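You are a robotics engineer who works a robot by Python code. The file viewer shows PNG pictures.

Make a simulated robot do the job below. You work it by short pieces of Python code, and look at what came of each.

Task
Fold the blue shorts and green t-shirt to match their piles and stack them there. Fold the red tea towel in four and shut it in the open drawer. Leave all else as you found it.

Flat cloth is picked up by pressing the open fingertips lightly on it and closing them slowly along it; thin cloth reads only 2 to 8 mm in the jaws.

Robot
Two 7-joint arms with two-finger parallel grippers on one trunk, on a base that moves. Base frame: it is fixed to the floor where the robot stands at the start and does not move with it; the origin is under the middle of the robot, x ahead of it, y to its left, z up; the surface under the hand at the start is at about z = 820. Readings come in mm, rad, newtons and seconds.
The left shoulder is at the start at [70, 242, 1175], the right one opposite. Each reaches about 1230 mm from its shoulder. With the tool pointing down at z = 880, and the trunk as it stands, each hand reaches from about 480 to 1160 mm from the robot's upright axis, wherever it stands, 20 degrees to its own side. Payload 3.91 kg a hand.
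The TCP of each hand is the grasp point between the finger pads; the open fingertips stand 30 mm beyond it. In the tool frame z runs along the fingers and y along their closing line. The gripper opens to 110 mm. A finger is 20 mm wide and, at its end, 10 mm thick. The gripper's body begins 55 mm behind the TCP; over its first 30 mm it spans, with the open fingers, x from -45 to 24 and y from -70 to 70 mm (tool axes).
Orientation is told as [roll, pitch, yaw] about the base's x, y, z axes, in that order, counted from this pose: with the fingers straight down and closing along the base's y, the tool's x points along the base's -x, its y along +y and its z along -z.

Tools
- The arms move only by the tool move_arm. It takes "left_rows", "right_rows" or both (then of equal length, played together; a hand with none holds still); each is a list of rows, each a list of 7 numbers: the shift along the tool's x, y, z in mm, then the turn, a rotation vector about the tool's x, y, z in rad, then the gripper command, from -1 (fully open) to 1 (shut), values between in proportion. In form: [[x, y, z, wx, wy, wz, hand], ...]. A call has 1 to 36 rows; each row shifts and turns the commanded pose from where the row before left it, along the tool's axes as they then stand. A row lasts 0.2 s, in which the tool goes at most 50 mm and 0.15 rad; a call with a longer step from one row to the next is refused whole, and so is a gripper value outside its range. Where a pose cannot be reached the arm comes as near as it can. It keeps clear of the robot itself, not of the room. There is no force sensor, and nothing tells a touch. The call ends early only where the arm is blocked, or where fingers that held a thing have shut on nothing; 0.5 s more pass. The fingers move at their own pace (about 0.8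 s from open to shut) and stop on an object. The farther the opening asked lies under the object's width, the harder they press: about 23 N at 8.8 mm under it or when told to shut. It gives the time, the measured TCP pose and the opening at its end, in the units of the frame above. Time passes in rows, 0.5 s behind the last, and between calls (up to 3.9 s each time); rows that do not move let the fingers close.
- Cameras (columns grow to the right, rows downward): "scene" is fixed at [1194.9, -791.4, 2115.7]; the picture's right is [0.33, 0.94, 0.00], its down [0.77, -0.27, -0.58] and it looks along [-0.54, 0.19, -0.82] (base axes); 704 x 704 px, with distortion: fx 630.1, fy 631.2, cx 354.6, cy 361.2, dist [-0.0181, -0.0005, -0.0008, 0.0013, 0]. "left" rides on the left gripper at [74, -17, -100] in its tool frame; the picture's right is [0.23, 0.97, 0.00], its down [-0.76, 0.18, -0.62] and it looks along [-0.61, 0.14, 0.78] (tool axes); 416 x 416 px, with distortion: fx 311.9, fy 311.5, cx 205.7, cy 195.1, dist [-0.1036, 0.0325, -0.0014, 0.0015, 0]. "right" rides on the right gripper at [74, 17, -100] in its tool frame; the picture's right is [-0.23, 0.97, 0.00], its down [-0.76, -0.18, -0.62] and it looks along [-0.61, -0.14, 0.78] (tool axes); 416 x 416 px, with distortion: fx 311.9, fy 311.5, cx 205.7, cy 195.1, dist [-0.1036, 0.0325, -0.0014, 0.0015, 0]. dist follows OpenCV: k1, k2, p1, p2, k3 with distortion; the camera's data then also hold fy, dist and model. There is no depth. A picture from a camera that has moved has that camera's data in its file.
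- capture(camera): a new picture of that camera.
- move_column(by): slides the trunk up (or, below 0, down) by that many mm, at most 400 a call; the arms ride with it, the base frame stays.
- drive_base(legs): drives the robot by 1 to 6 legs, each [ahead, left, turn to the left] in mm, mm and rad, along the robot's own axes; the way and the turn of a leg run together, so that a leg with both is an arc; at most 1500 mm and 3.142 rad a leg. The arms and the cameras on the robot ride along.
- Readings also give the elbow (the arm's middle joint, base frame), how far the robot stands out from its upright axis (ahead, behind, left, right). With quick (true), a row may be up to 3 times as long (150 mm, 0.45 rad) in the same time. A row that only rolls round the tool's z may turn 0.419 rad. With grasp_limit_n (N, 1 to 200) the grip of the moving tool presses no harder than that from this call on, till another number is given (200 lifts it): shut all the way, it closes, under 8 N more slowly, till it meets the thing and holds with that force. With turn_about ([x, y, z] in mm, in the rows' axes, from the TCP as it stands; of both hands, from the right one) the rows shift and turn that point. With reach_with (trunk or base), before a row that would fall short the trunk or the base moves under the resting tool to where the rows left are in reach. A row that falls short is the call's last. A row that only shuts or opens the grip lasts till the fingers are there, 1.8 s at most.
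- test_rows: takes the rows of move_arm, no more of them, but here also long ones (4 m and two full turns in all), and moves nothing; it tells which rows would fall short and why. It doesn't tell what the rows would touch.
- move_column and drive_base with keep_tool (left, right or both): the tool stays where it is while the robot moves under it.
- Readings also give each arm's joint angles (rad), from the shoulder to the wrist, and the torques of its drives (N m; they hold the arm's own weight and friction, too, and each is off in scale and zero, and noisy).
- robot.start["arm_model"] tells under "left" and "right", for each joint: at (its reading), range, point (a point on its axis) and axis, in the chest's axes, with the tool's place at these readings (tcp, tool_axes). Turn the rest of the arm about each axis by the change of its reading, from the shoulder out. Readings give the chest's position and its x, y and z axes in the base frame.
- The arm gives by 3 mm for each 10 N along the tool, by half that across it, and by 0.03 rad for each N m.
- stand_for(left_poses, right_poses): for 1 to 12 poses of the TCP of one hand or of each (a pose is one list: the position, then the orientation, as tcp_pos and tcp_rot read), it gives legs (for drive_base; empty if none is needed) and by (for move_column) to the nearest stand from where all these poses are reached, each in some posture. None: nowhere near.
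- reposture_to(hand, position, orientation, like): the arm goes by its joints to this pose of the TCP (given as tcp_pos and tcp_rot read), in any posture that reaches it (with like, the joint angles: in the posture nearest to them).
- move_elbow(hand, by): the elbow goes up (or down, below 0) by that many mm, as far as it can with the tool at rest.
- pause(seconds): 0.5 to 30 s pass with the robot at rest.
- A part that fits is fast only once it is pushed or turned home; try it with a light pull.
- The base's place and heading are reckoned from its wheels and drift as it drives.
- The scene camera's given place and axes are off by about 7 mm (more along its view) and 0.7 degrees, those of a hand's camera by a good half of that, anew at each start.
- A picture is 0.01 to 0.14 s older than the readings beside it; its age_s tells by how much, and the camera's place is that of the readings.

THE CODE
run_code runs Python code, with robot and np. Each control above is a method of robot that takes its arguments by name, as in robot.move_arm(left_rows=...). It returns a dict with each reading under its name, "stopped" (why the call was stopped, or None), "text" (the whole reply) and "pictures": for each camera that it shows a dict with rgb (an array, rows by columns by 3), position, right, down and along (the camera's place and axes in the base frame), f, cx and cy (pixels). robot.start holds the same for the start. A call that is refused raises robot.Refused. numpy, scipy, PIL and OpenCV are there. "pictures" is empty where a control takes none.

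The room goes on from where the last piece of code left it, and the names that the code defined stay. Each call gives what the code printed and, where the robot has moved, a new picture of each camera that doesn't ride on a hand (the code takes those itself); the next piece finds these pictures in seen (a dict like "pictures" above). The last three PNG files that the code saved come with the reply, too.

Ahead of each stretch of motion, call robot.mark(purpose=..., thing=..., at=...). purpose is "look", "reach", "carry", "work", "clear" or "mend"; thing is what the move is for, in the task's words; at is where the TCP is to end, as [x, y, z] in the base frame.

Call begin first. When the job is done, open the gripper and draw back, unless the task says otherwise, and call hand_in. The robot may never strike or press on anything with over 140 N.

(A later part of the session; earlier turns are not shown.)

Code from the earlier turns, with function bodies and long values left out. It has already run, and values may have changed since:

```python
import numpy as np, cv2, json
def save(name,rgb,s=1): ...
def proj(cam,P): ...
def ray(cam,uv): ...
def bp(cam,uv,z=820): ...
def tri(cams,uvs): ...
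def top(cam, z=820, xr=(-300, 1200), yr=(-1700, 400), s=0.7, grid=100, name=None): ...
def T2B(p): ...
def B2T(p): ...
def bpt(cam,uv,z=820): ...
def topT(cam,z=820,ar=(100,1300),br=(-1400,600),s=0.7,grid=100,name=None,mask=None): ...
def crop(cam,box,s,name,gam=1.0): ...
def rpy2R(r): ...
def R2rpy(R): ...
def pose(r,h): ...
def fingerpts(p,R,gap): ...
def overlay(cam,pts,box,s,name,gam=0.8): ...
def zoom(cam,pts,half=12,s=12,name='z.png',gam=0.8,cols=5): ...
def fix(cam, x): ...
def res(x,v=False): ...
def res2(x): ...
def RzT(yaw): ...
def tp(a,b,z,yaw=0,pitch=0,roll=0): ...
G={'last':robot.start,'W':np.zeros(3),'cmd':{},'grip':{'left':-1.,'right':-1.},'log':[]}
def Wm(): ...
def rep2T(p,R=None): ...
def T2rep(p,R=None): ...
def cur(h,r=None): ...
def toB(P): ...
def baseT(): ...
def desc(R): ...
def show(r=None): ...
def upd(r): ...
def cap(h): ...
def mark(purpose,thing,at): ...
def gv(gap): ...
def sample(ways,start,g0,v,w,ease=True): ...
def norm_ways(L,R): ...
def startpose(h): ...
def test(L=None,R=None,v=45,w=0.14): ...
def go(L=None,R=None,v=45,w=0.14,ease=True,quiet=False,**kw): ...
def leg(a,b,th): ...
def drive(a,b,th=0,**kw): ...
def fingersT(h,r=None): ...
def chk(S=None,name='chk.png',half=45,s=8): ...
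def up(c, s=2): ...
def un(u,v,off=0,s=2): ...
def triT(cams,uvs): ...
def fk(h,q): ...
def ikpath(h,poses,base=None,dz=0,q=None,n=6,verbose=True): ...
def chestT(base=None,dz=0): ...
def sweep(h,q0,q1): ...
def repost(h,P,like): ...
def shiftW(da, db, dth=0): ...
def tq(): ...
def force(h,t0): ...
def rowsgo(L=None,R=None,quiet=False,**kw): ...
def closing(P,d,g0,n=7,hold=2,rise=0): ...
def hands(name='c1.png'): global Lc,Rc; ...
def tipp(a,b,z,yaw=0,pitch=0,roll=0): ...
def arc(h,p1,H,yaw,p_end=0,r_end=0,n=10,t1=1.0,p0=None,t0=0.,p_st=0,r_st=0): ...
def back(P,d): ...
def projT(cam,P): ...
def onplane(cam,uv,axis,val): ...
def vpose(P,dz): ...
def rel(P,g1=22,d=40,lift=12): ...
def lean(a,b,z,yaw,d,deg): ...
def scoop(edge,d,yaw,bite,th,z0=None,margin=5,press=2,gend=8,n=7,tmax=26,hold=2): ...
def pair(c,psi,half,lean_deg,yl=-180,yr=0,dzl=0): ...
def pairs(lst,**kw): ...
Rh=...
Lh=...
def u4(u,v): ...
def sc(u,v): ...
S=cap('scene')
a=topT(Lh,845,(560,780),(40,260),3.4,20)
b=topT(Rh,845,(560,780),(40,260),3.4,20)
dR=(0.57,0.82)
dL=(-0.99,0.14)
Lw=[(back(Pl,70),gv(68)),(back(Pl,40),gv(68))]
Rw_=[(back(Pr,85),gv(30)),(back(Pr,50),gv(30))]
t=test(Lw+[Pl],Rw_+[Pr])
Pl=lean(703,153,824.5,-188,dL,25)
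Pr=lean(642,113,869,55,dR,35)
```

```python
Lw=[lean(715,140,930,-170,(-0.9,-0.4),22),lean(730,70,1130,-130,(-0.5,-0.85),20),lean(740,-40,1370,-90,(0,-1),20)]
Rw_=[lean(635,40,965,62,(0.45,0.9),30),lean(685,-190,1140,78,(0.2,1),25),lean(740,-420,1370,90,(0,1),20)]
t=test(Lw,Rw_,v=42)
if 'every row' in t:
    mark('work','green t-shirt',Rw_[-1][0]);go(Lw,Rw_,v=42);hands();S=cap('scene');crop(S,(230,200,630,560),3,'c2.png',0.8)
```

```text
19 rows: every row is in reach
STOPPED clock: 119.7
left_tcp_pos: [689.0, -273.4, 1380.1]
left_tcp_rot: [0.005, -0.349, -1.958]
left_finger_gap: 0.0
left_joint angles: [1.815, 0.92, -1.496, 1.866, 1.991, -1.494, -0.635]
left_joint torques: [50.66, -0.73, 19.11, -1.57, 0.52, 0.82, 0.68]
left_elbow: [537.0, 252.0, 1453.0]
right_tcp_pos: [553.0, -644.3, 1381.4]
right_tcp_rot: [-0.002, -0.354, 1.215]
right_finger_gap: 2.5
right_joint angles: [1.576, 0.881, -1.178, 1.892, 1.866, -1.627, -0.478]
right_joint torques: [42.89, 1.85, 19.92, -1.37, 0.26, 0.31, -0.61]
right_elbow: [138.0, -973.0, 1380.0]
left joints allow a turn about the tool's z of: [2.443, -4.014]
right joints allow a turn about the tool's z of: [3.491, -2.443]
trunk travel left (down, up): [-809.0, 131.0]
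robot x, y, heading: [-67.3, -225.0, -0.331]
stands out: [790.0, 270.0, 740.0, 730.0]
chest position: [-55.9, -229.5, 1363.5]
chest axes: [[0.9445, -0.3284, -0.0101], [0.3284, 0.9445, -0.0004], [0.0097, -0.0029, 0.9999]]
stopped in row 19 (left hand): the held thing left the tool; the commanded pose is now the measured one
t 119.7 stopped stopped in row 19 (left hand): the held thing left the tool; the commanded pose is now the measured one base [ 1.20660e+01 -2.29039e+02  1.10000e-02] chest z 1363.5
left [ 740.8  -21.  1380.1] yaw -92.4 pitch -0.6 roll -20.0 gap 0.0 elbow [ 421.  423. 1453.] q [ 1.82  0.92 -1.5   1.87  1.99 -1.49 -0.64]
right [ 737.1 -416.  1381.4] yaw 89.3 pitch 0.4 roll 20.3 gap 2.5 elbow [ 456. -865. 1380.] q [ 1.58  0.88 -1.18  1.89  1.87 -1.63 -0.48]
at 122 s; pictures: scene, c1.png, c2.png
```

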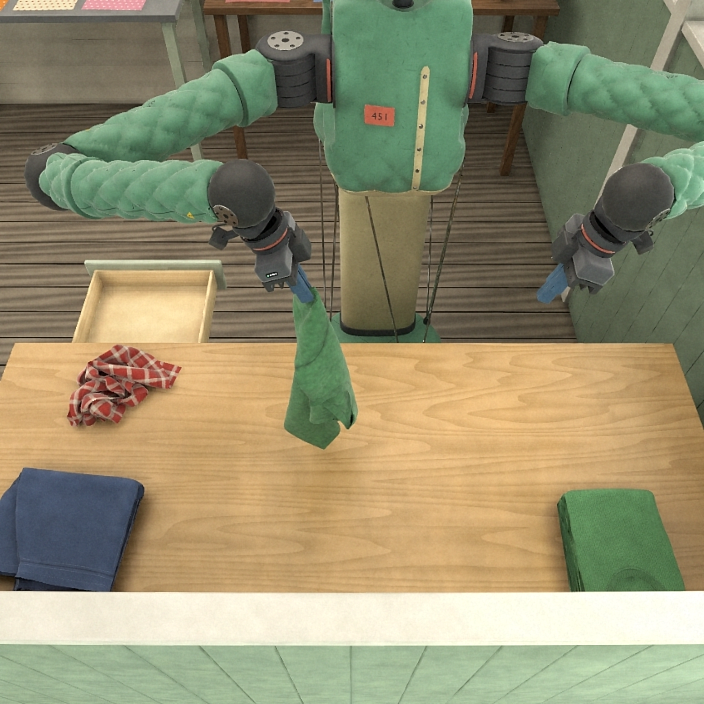

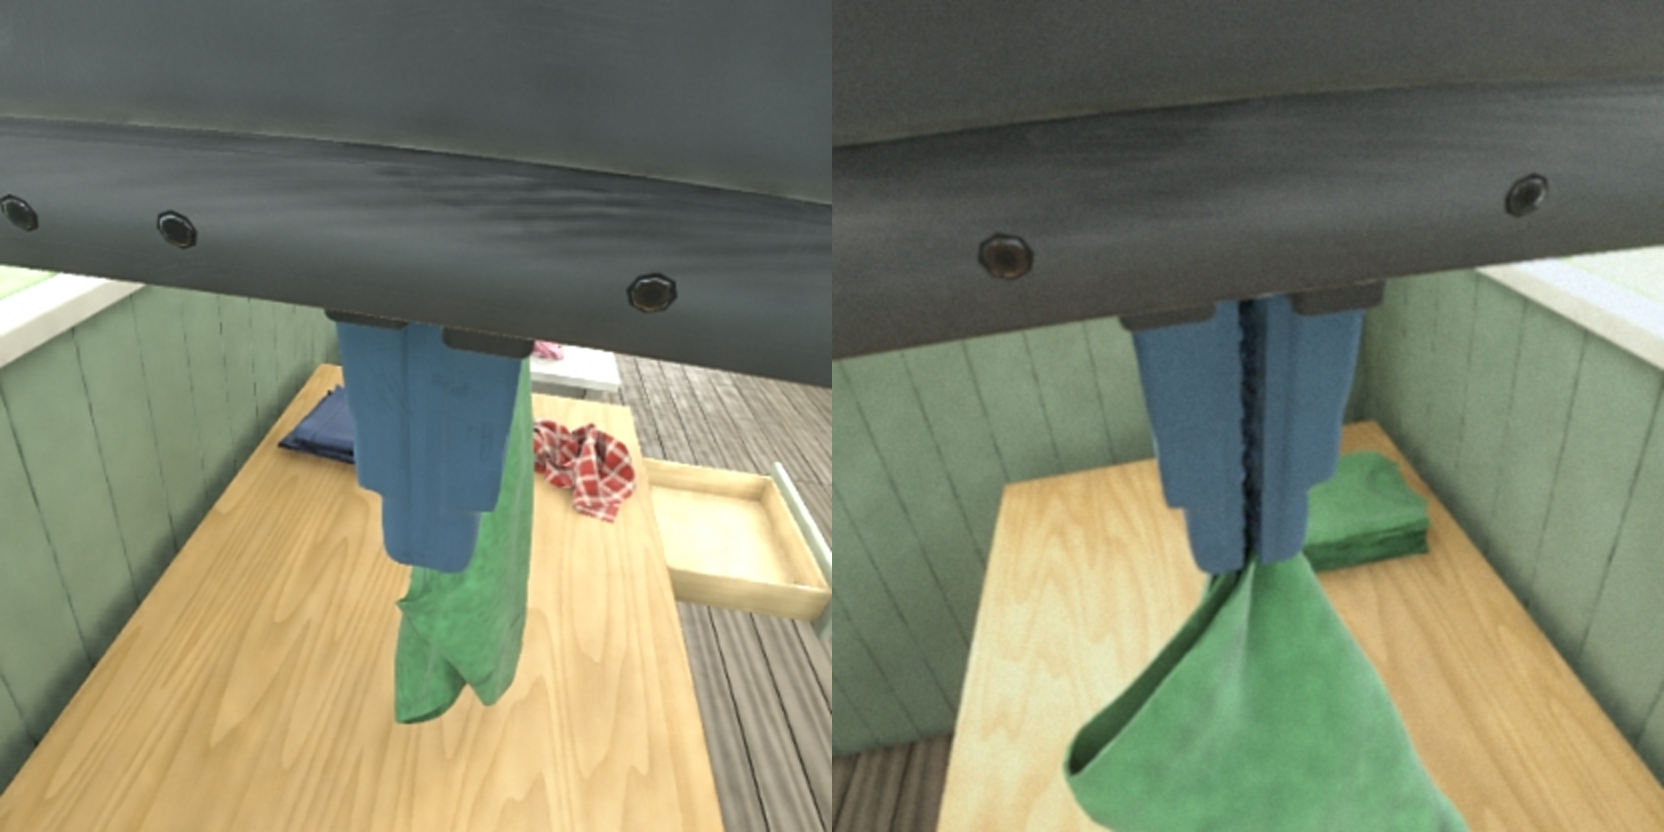

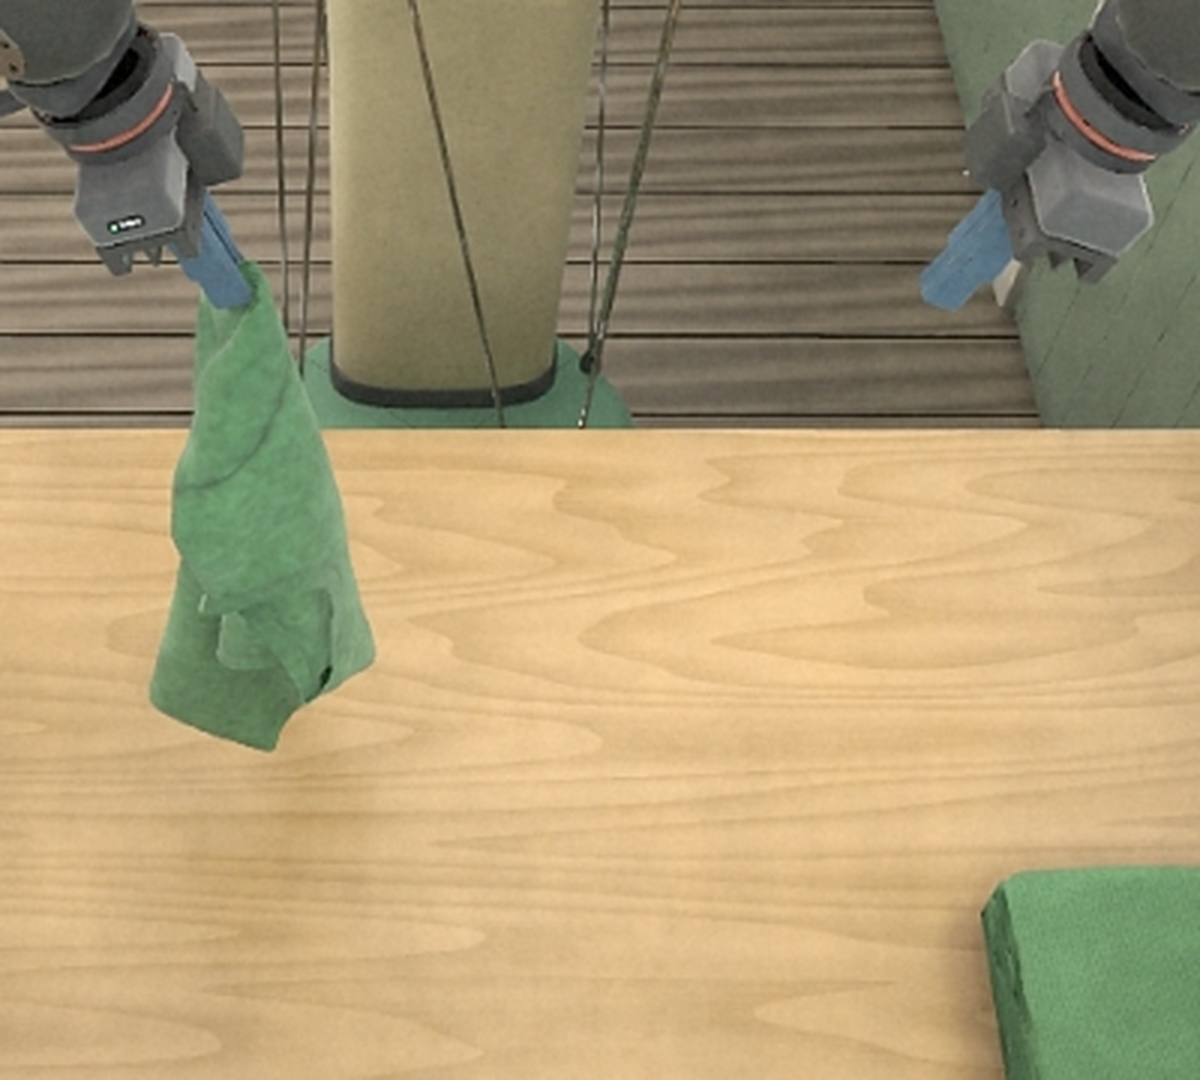

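```python
S=cap('scene');hands()
def enh(a,lo=1,hi=99.5):
    a=a.astype(float);g=a[...,1];m=(a[...,1]>a[...,0]*1.15)&(a[...,1]>a[...,2]*1.1)
    l,h=np.percentile(g[m],[lo,hi]);o=np.clip((a-l*0.8)/(h*1.05-l*0.8),0,1)*255
    gg=np.clip((g-l*0.9)/(h*1.02-l*0.9),0,1)*255
    return np.where(m[...,None],np.stack([gg*0.8,gg,gg*0.8],-1),a*0.6).astype(np.uint8)
def ecrop(c,box,s,flip=False):
    x0,y0,x1,y1=box;a=c['rgb'][::-1,::-1] if flip else c['rgb']
    return enh(cv2.resize(np.ascontiguousarray(a[y0:y1,x0:x1]),None,fx=s,fy=s,interpolation=cv2.INTER_CUBIC))
save('c2.png',np.hstack([ecrop(S,(270,280,370,460),6),ecrop(Lc,(180,190,280,370),6,True)]))
print(triT([S,Lc],[(321,449.5),un(398,721)]))
print(triT([S,Lc],[(297,403),un(396,603)]))
```

```text
(array([ 757.9, -381.6,  796.9]), array([40.8, 40.8]))
(array([ 762.1, -415.6,  979.3]), array([58.6, 58.6]))
at 127 s; pictures: c1.png, c2.png
```

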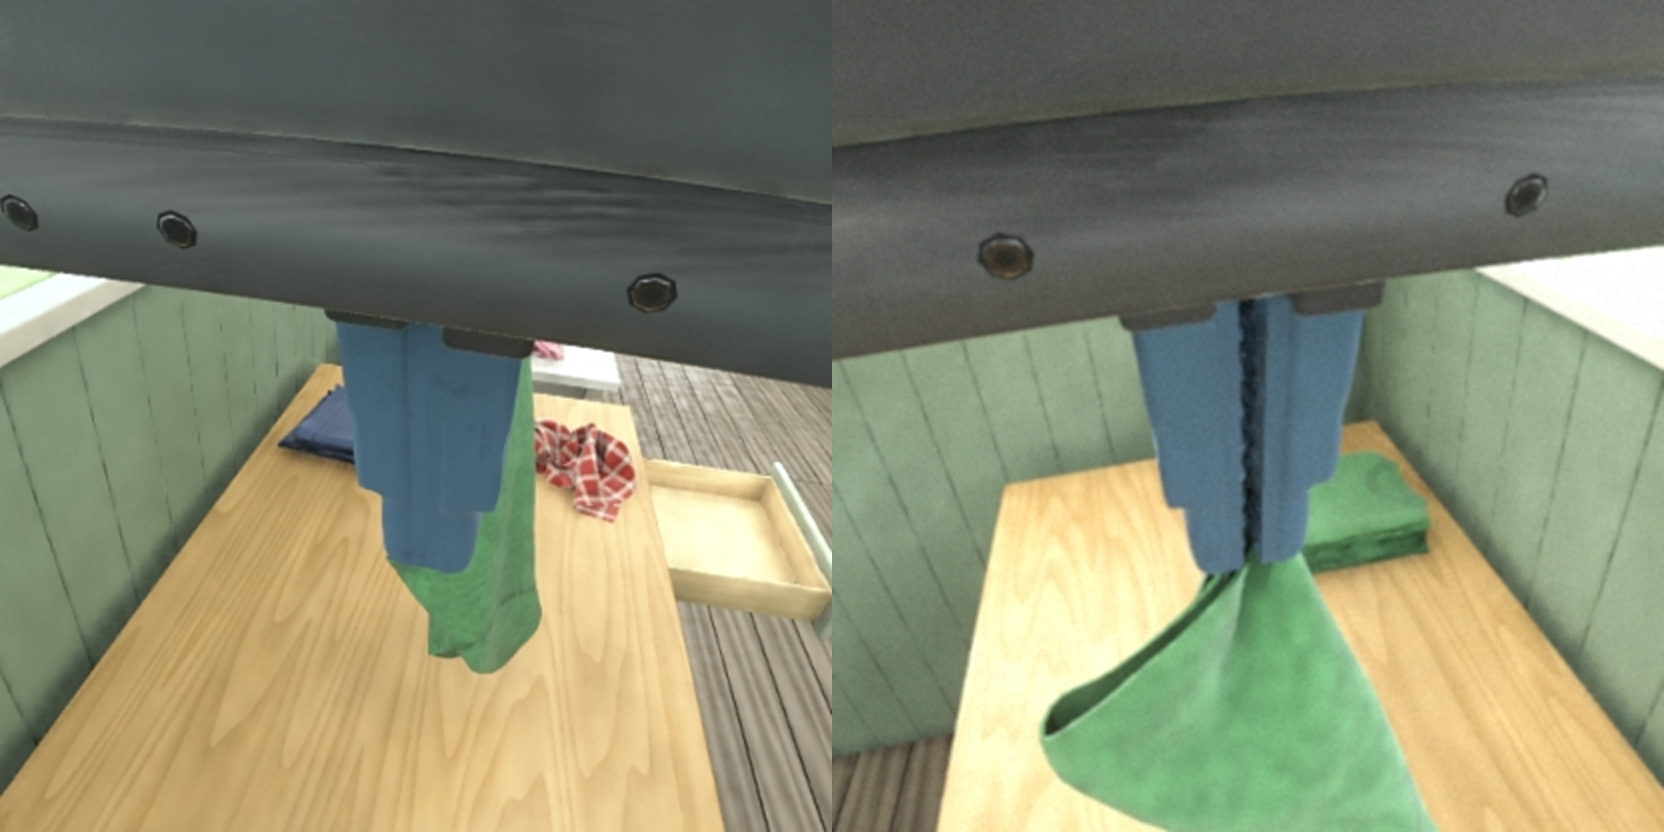

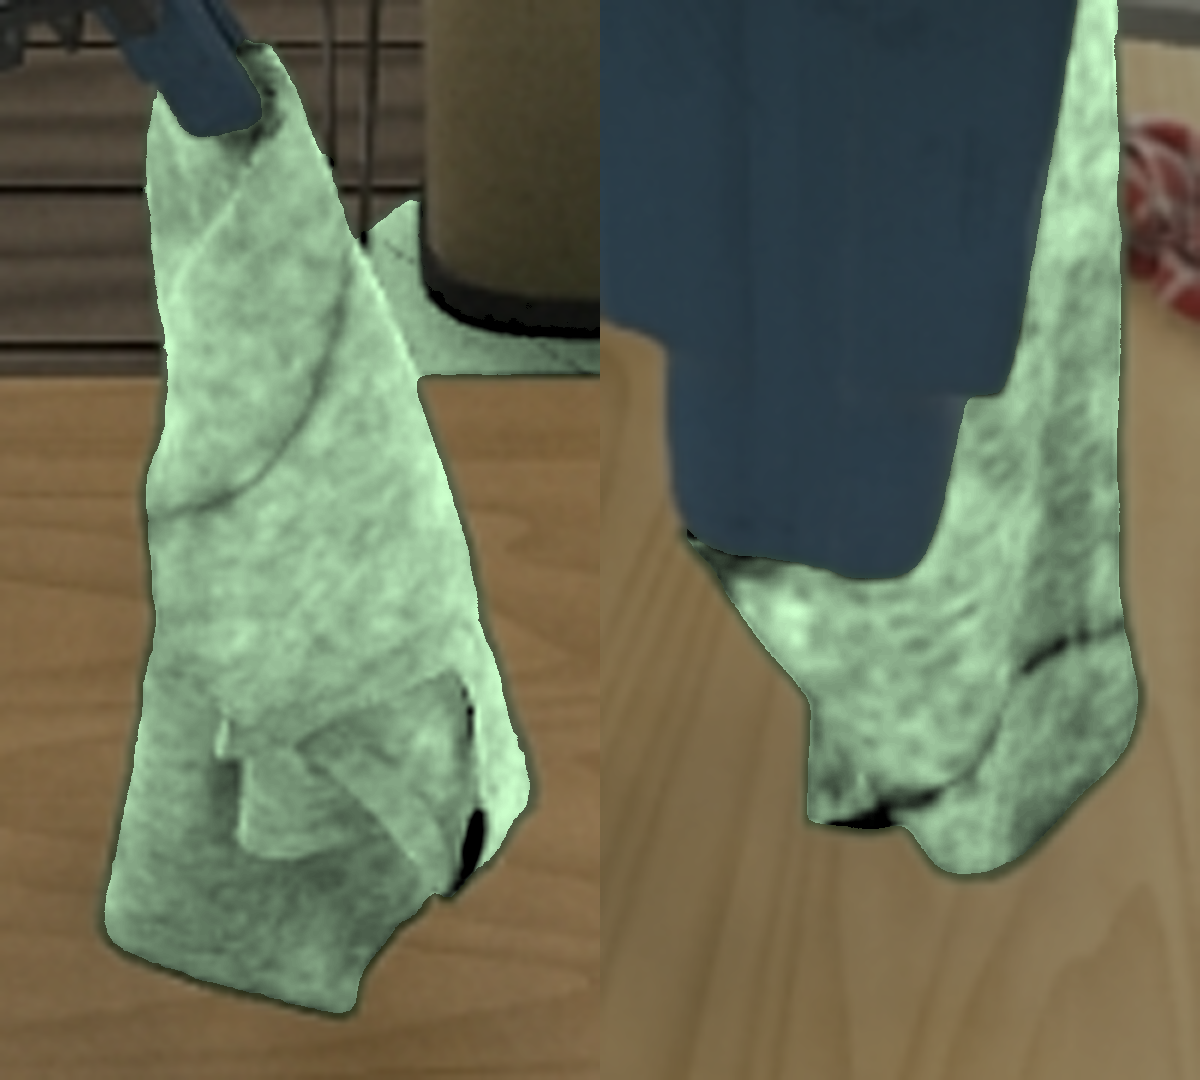

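```python
G['grip']['left']=1.
Lw=[(lean(760,-120,1130,-90,(0,-1),52),-1.)]
ikpath('left',[Lw[0][0]])
t=test(Lw,None)
if 'every row' in t:
    mark('mend','green t-shirt',Lw[0][0][0]);go(Lw,None);upd(robot.pause(seconds=3));hands();S=cap('scene')
    save('c2.png',np.hstack([ecrop(S,(270,280,370,460),6),ecrop(Lc,(100,146,320,416),4,True)]))
```

```text
left [ 760.  -96. 1148.] err 0.0 0.00 q [ 1.35  0.92 -1.46  1.85  2.09 -0.87 -0.91] elb [ 429.  429. 1285.] sw 684
7 rows: every row is in reach
t 128.4 stopped None base [ 1.21610e+01 -2.29006e+02  1.10000e-02] chest z 1360.6
left [ 759.7  -96.4 1148.1] yaw -89.9 pitch -0.1 roll -52.2 gap 110.0 elbow [ 418.  429. 1289.] q [ 1.35  0.94 -1.46  1.88  2.1  -0.87 -0.91]
right [ 736.3 -415.7 1381.6] yaw 89.3 pitch 0.4 roll 20.3 gap 2.5 elbow [ 456. -864. 1379.] q [ 1.58  0.88 -1.18  1.89  1.87 -1.63 -0.48]
 err left [-0.3 -0.  -0.4]
at 132 s; pictures: scene, c1.png, c2.png
```

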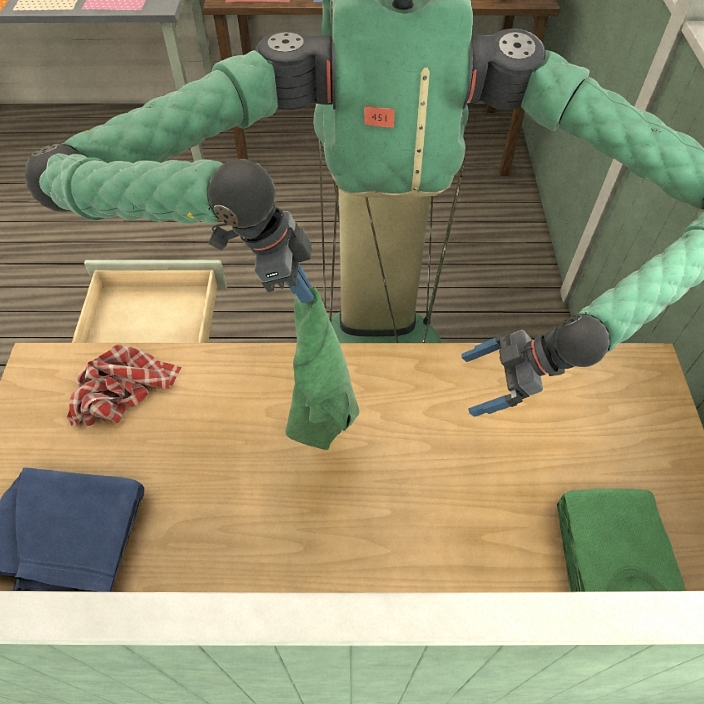

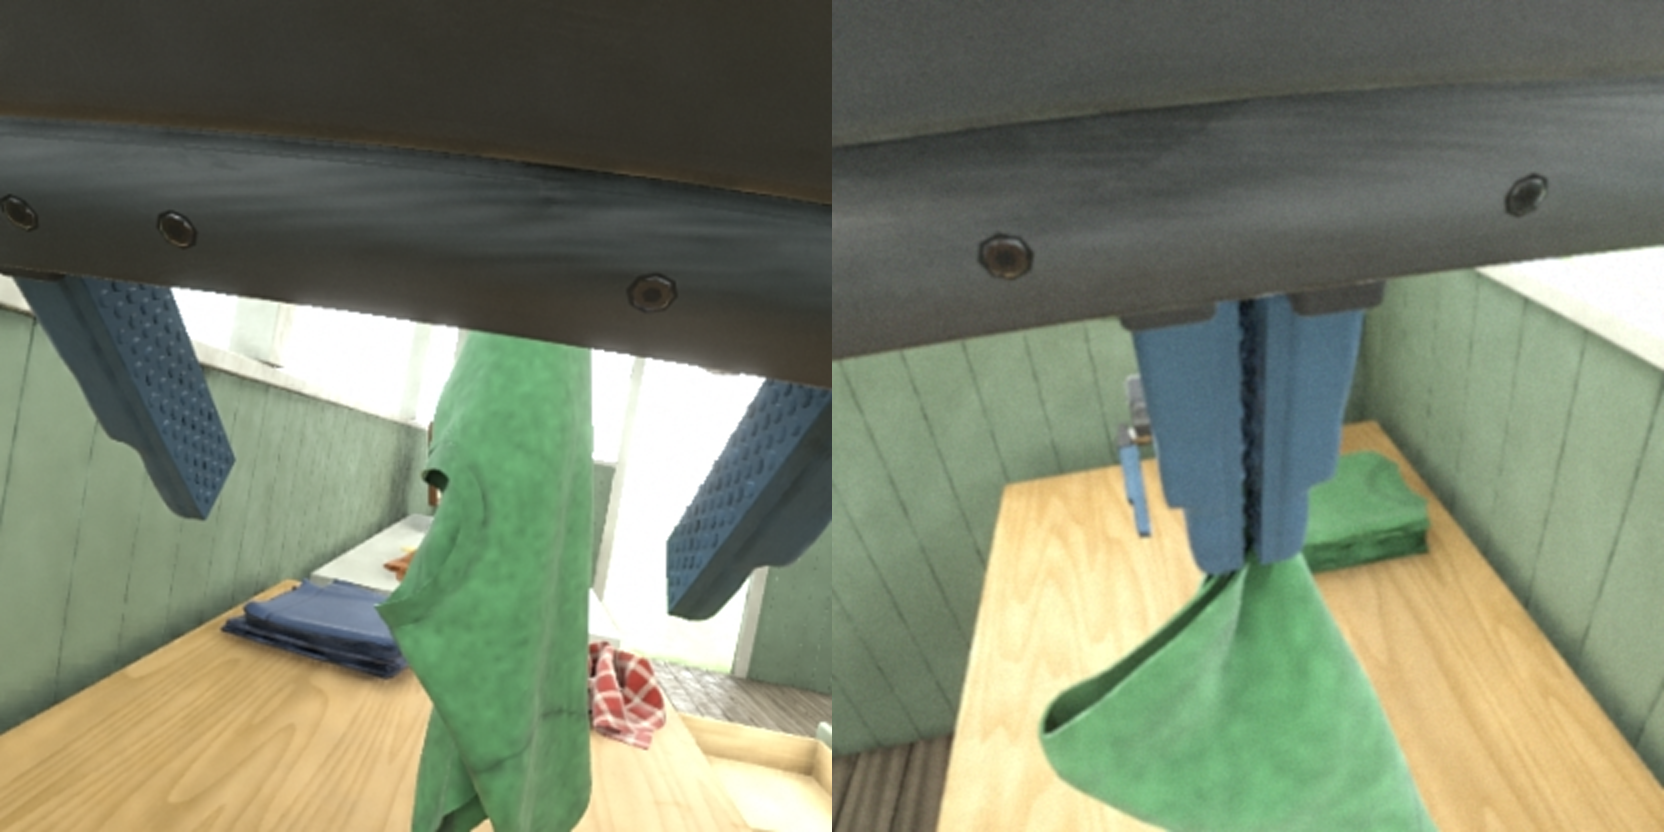

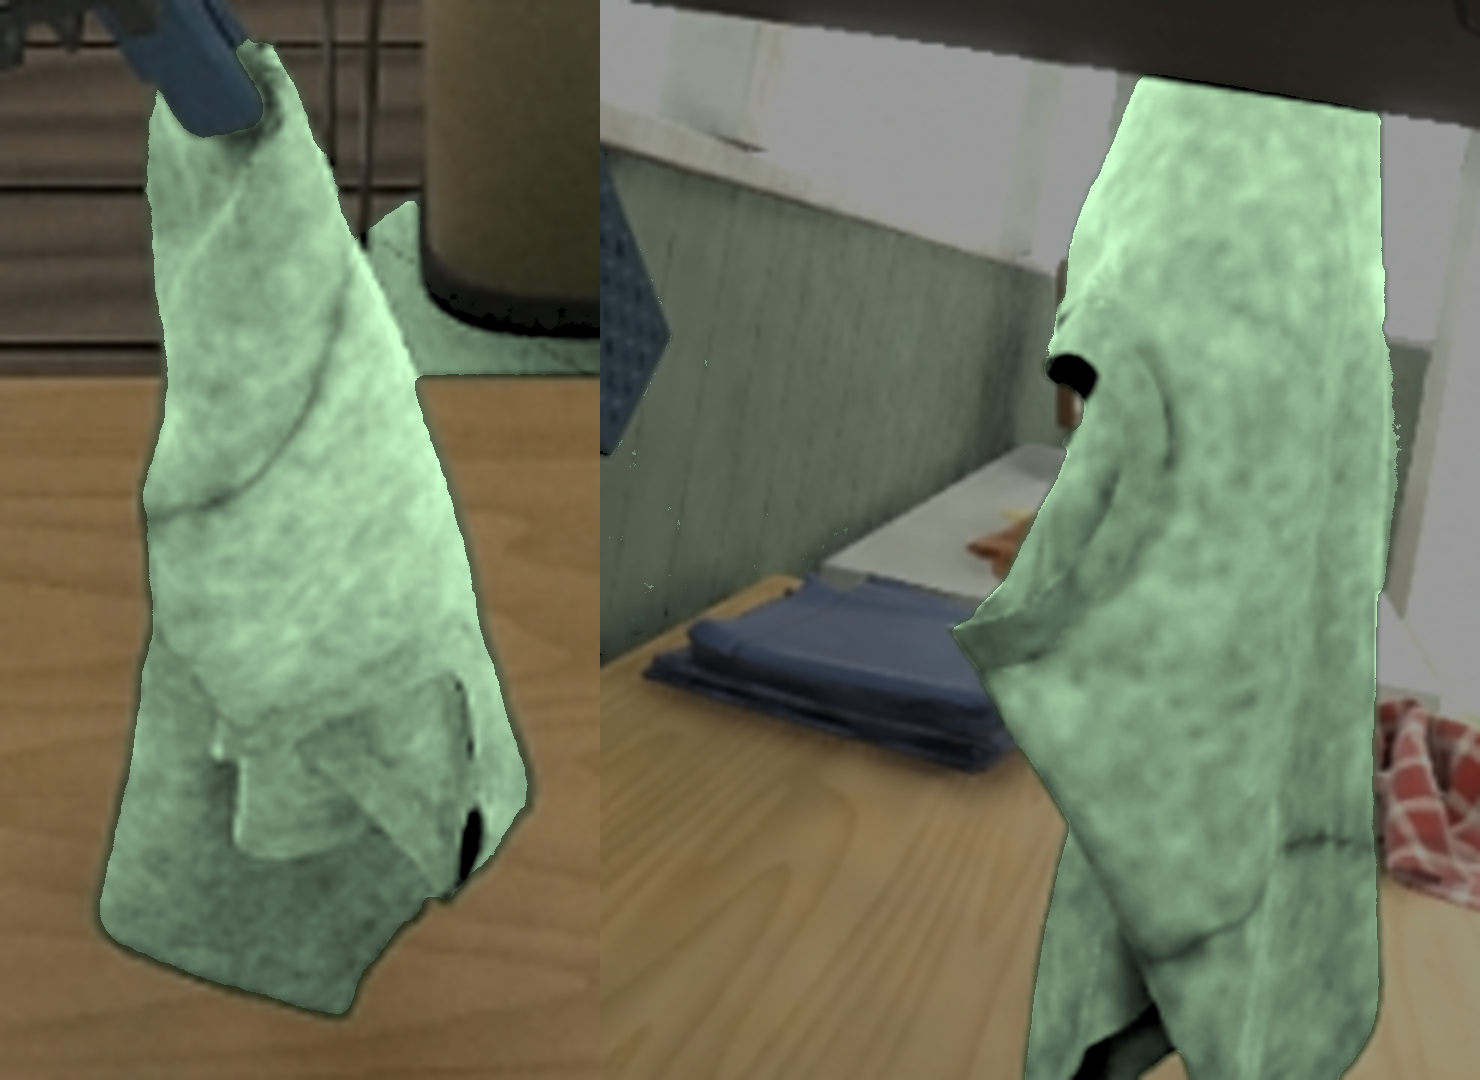

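```python
def sc2(u,v): return (270+(u+0.5)/6-0.5,280+(v+0.5)/6-0.5)
print('lower neck pt',triT([S,Lc],[sc2(450,895),un(378,607)]),triT([S,Lc],[sc2(435,898),un(378,607)]))
print('upper neck pt',triT([S,Lc],[sc2(297,745),un(421,478)]))
for uv in[(378,607),(421,478),(475,770),(495,830),(585,800),(415,830)]: print(uv,onplane(Lc,un(*uv),1,-385))
for uv in[(345,1012),(105,925),(530,790)]: print(uv,onplane(S,sc2(*uv),0,740),onplane(S,sc2(*uv),0,780))
```

```text
lower neck pt (array([ 805.6, -351.4, 1044.3]), array([1.4, 1.4])) (array([ 806.2, -356.2, 1043.1]), array([1.6, 1.6]))
upper neck pt (array([ 799.1, -397.7, 1125.9]), array([2., 2.]))
(378, 607) [[ 812.3 -385.  1034. ]]
(421, 478) [[ 799.2 -385.  1125.6]]
(475, 770) [[ 727.6 -385.   938.8]]
(495, 830) [[ 706.5 -385.   900.6]]
(585, 800) [[ 652.7 -385.   935.5]]
(415, 830) [[ 759.4 -385.   886.6]]
(345, 1012) [[ 740.  -393.1  836.4]] [[ 780. -390.  915.]]
(105, 925) [[ 740.  -478.   905.1]] [[ 780.  -469.6  979.5]]
(530, 790) [[ 740.  -325.1 1001.5]] [[ 780.  -326.2 1070. ]]
at 132 s; pictures: none, as the robot has not moved
```

```python
Rw_=[lean(740,-420,1450,172,(0,1),8)];Lw=[(lean(755,-150,1120,-90,(0,-1),55),gv(70))]
t=test(Lw,Rw_,w=0.11)
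if 'every row' in t:
    mark('mend','green t-shirt',Rw_[0][0]);go(Lw,Rw_,w=0.11);upd(robot.pause(seconds=3));hands();S=cap('scene')
    save('c2.png',np.hstack([ecrop(S,(260,240,380,440),5.4),ecrop(Lc,(100,146,320,416),4,True)]))
```

```text
15 rows: every row is in reach
t 135.2 stopped None base [ 1.20660e+01 -2.29039e+02  1.10000e-02] chest z 1363.5
left [ 753.8 -125.5 1137.4] yaw -90.1 pitch -0.0 roll -54.8 gap 71.0 elbow [ 427.  419. 1276.] q [ 1.31  0.91 -1.45  1.88  2.09 -0.81 -0.91]
right [ 740.  -424.  1479.8] yaw 172.1 pitch 0.1 roll 7.7 gap 2.5 elbow [ 470. -834. 1479.] q [ 1.84  0.8  -1.32  1.78  1.92 -1.83 -1.92]
 err left [-1.2 -0.   0.2]
 err right [0.  0.2 0.1]
at 138 s; pictures: scene, c1.png, c2.png
```

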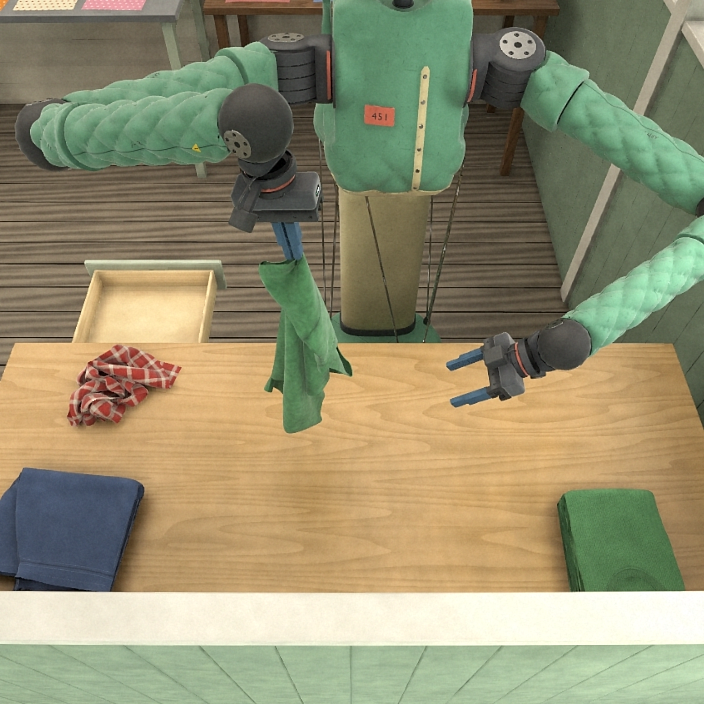

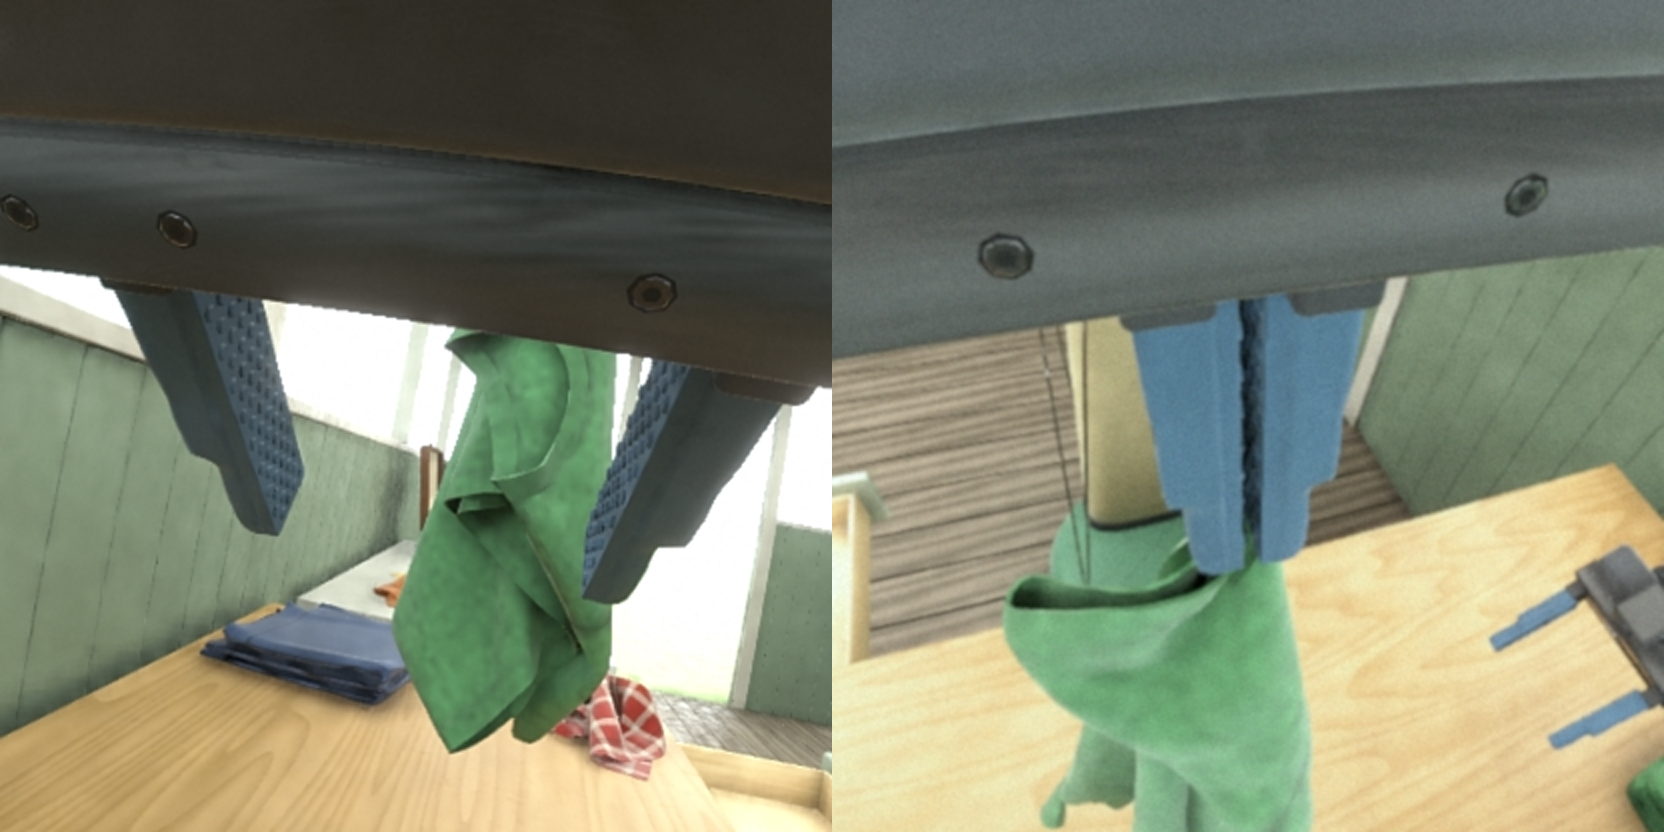

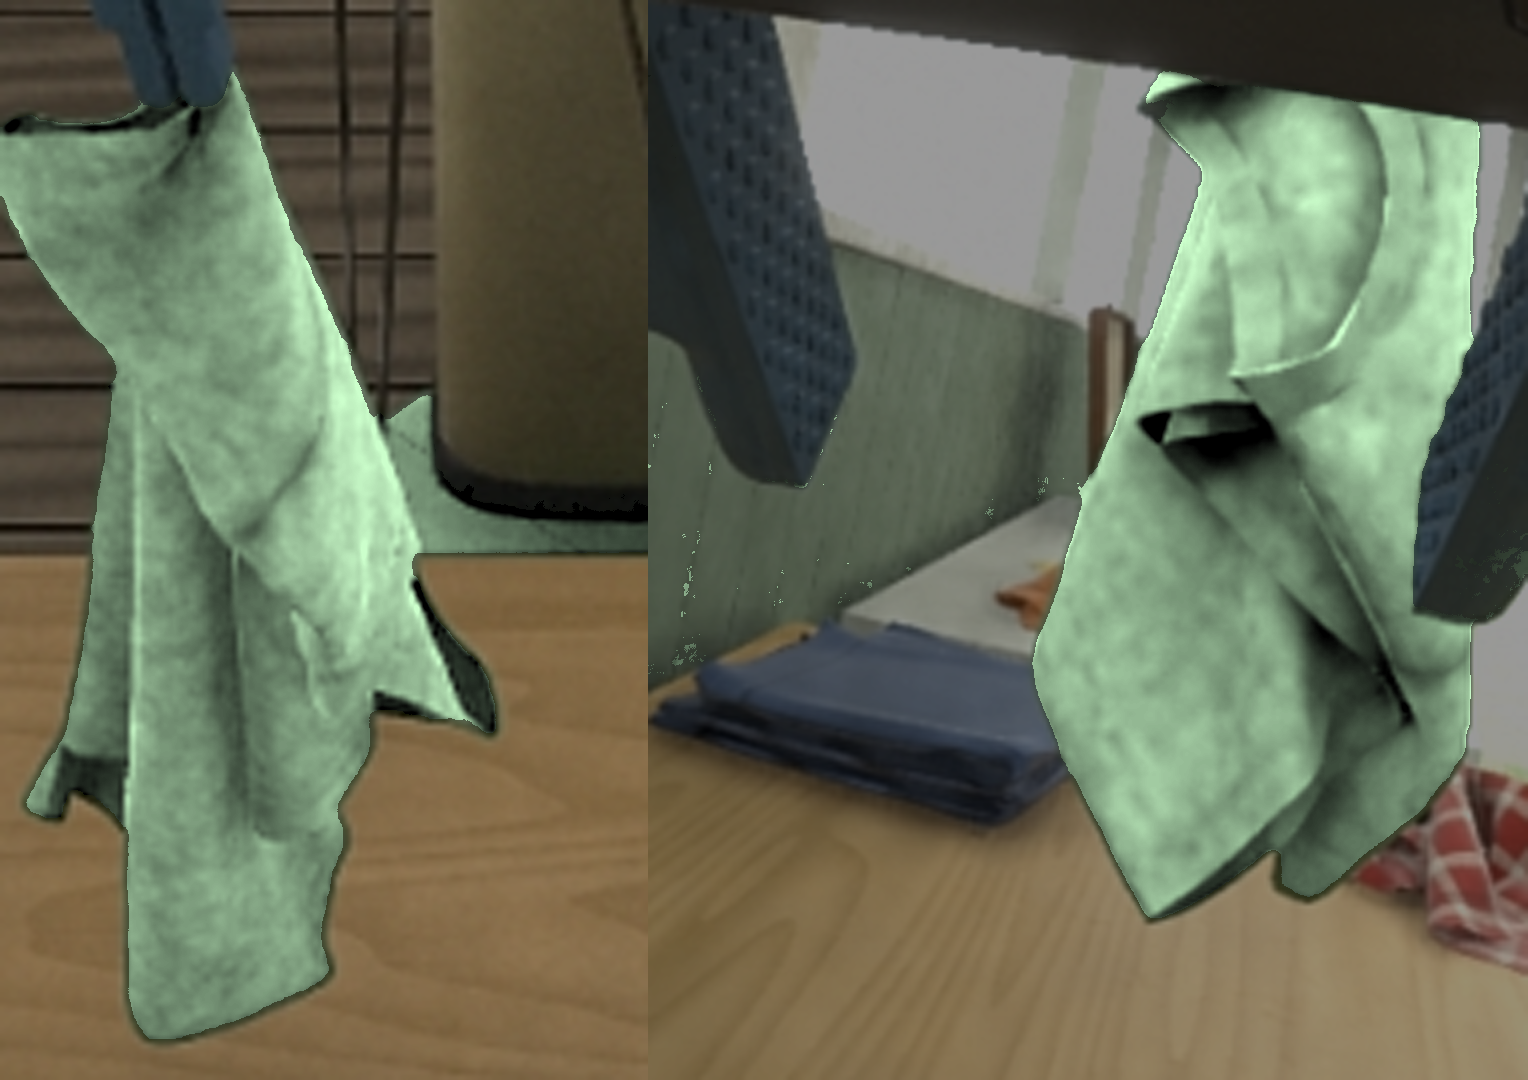

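```python
La=Lc;Sa=S
print('neck',triT([S,Lc],[(351.5,375.5),un(490,481)]))
for b in(-340,-360,-380,-400):print(b,onplane(Lc,[un(582,652),un(545,560),un(530,742)],1,b).tolist())
Lw=[(lean(745,-265,1040,-98,(-0.14,-1),58),gv(60))]
t=test(Lw,None)
if 'every row' in t:
    mark('reach','green t-shirt',[700,-370,1060]);go(Lw,None);hands();S=cap('scene')
    save('c2.png',np.hstack([ecrop(La,(150,146,350,416),4,True),ecrop(Lc,(120,146,340,416),4,True)]))
```

```text
neck (array([ 743.8, -338.5, 1136. ]), array([1.9, 1.9]))
-340 [[681.2, -340.0, 1054.5], [709.1, -340.0, 1098.7], [699.1, -340.0, 1001.5]]
-360 [[677.8, -360.0, 1049.8], [707.3, -360.0, 1096.7], [696.7, -360.0, 993.7]]
-380 [[674.4, -380.0, 1045.2], [705.6, -380.0, 1094.6], [694.4, -380.0, 985.9]]
-400 [[671.0, -400.0, 1040.5], [703.8, -400.0, 1092.5], [692.1, -400.0, 978.1]]
5 rows: every row is in reach
t 140.6 stopped None base [ 1.21610e+01 -2.29006e+02  1.10000e-02] chest z 1363.2
left [ 748.2 -240.  1055.6] yaw -94.3 pitch -6.6 roll -57.6 gap 60.0 elbow [ 486.  338. 1214.] q [ 1.21  0.7  -1.47  1.78  2.08 -0.77 -1.03]
right [ 740.3 -425.3 1479.4] yaw 171.9 pitch 0.0 roll 7.9 gap 2.5 elbow [ 469. -834. 1479.] q [ 1.84  0.8  -1.32  1.78  1.92 -1.83 -1.92]
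 err left [-0.4 -0.2 -0.3]
at 141 s; pictures: scene, c1.png, c2.png
```

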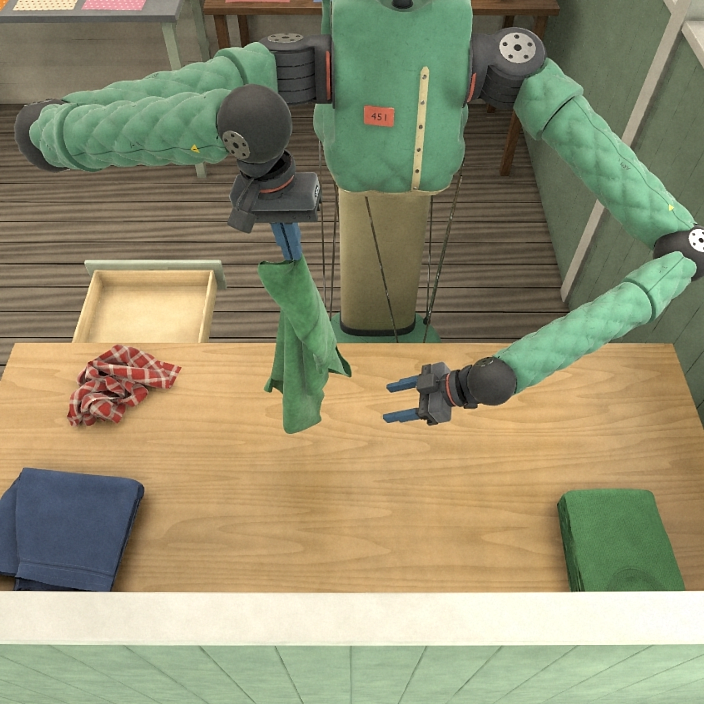

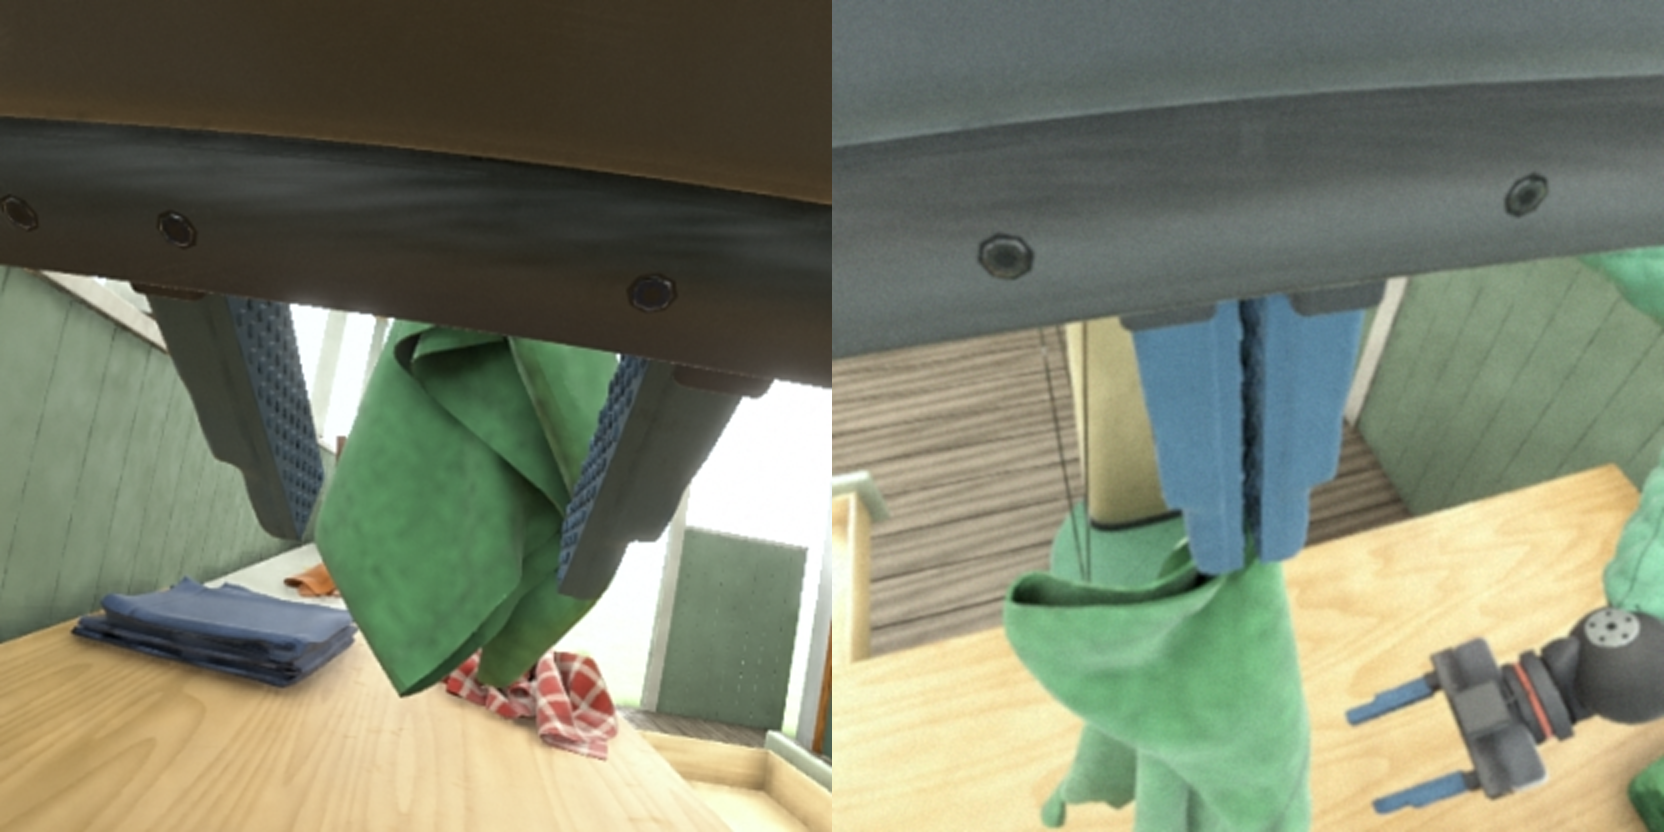

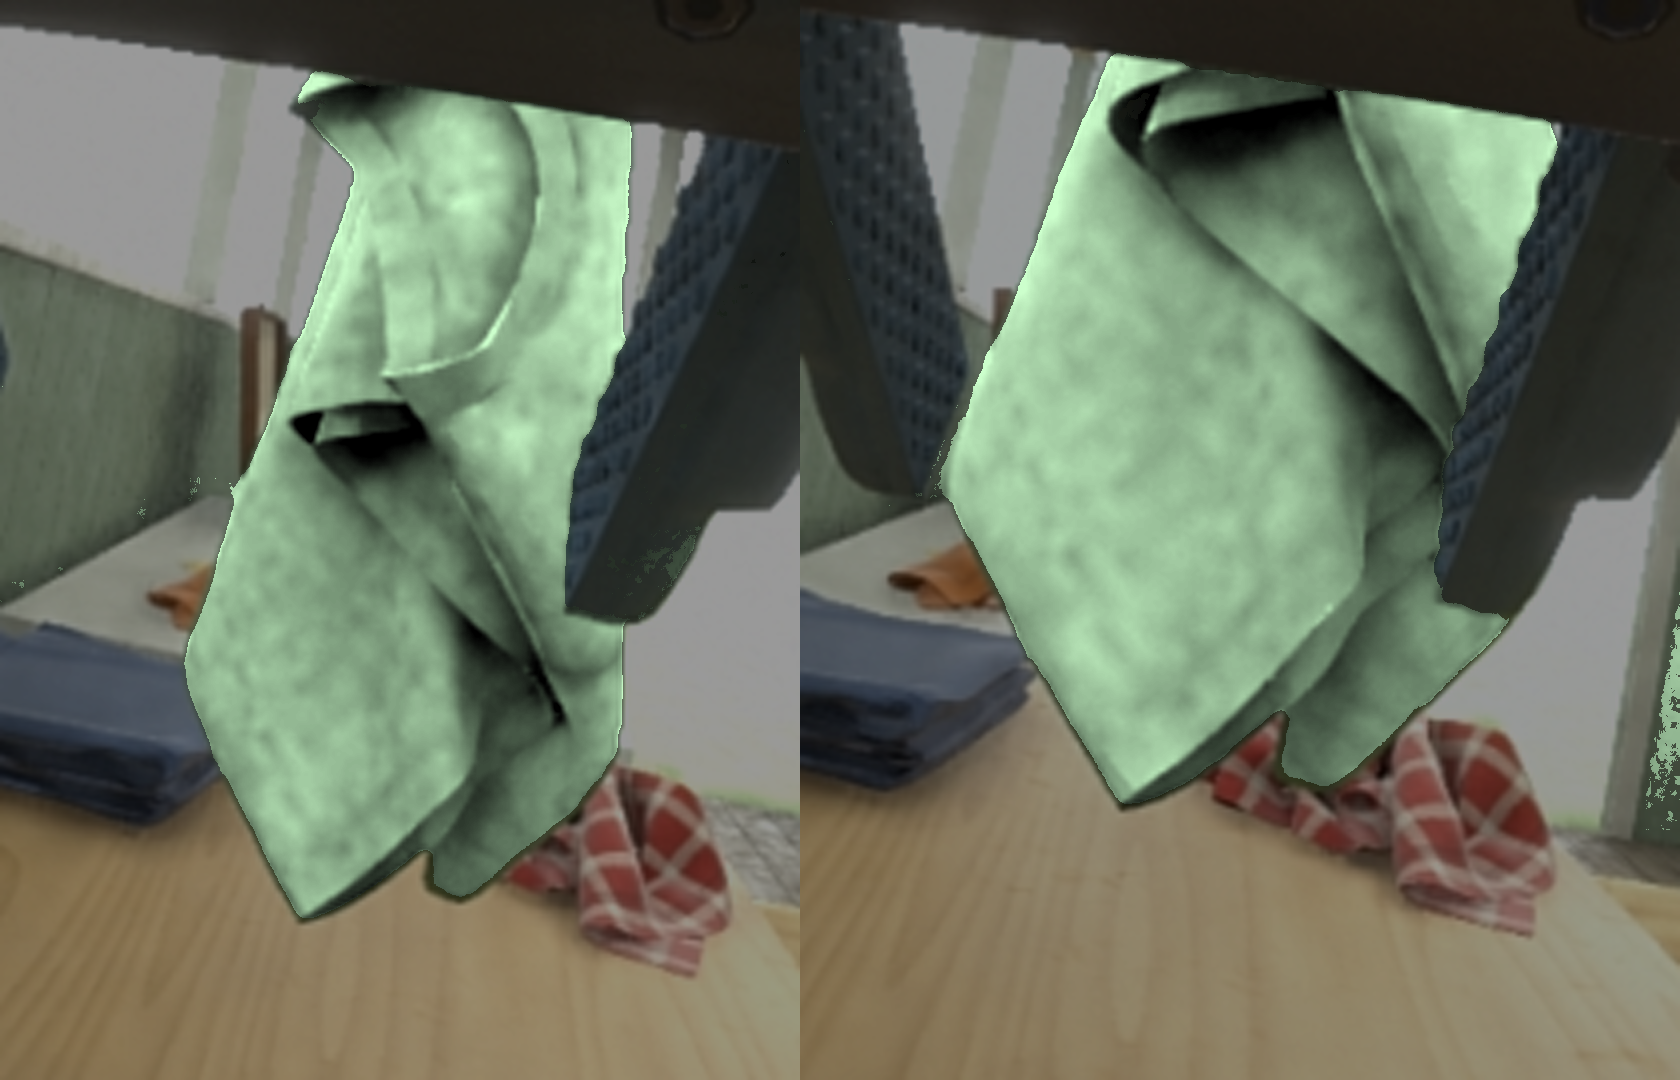

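```python
def lineplane(camA,uvs,camB,l0,l1):
    n=np.cross(ray(camB,l0)[0],ray(camB,l1)[0]);d=ray(camA,uvs);t=((camB['position']-camA['position'])@n)/(d@n)
    return B2T(camA['position']+d*t[:,None]).round(0)
rid=[un(492,485),un(530,535),un(560,595),un(582,652)]
print(lineplane(La,rid,S,(351.5,375.5),(329.4,371.9)))
print(lineplane(La,rid[1:],Lc,un(510,338),un(572,480)))
print(lineplane(Lc,[un(510,338),un(545,415),un(572,480)],S,(351.5,375.5),(329.4,371.9)))
print('low corner',triT([La,Lc,S],[un(452,752),un(403,695),(320.5,420)]))
print('low2',triT([La,Lc],[un(530,742),un(503,686)]))
print('loop',triT([La,Lc],[un(446,503),un(395,352)]))
save('c2.png',ecrop(S,(290,330,370,420),12))
```

```text
[[ 744. -318. 1133.]
 [ 718. -367. 1108.]
 [ 693. -382. 1076.]
 [ 676. -373. 1047.]]
[[ 718. -361. 1109.]
 [ 694. -370. 1077.]
 [ 677. -366. 1048.]]
[[ 726. -349. 1115.]
 [ 708. -346. 1087.]
 [ 692. -352. 1065.]]
low corner (array([ 738.1, -403.2,  959.3]), array([0.7, 0.9, 1.4]))
low2 (array([ 686.2, -447.1,  959.6]), array([0.4, 0.4]))
loop (array([ 772.8, -411.5, 1115.6]), array([0.1, 0.1]))
at 141 s; pictures: c2.png
```

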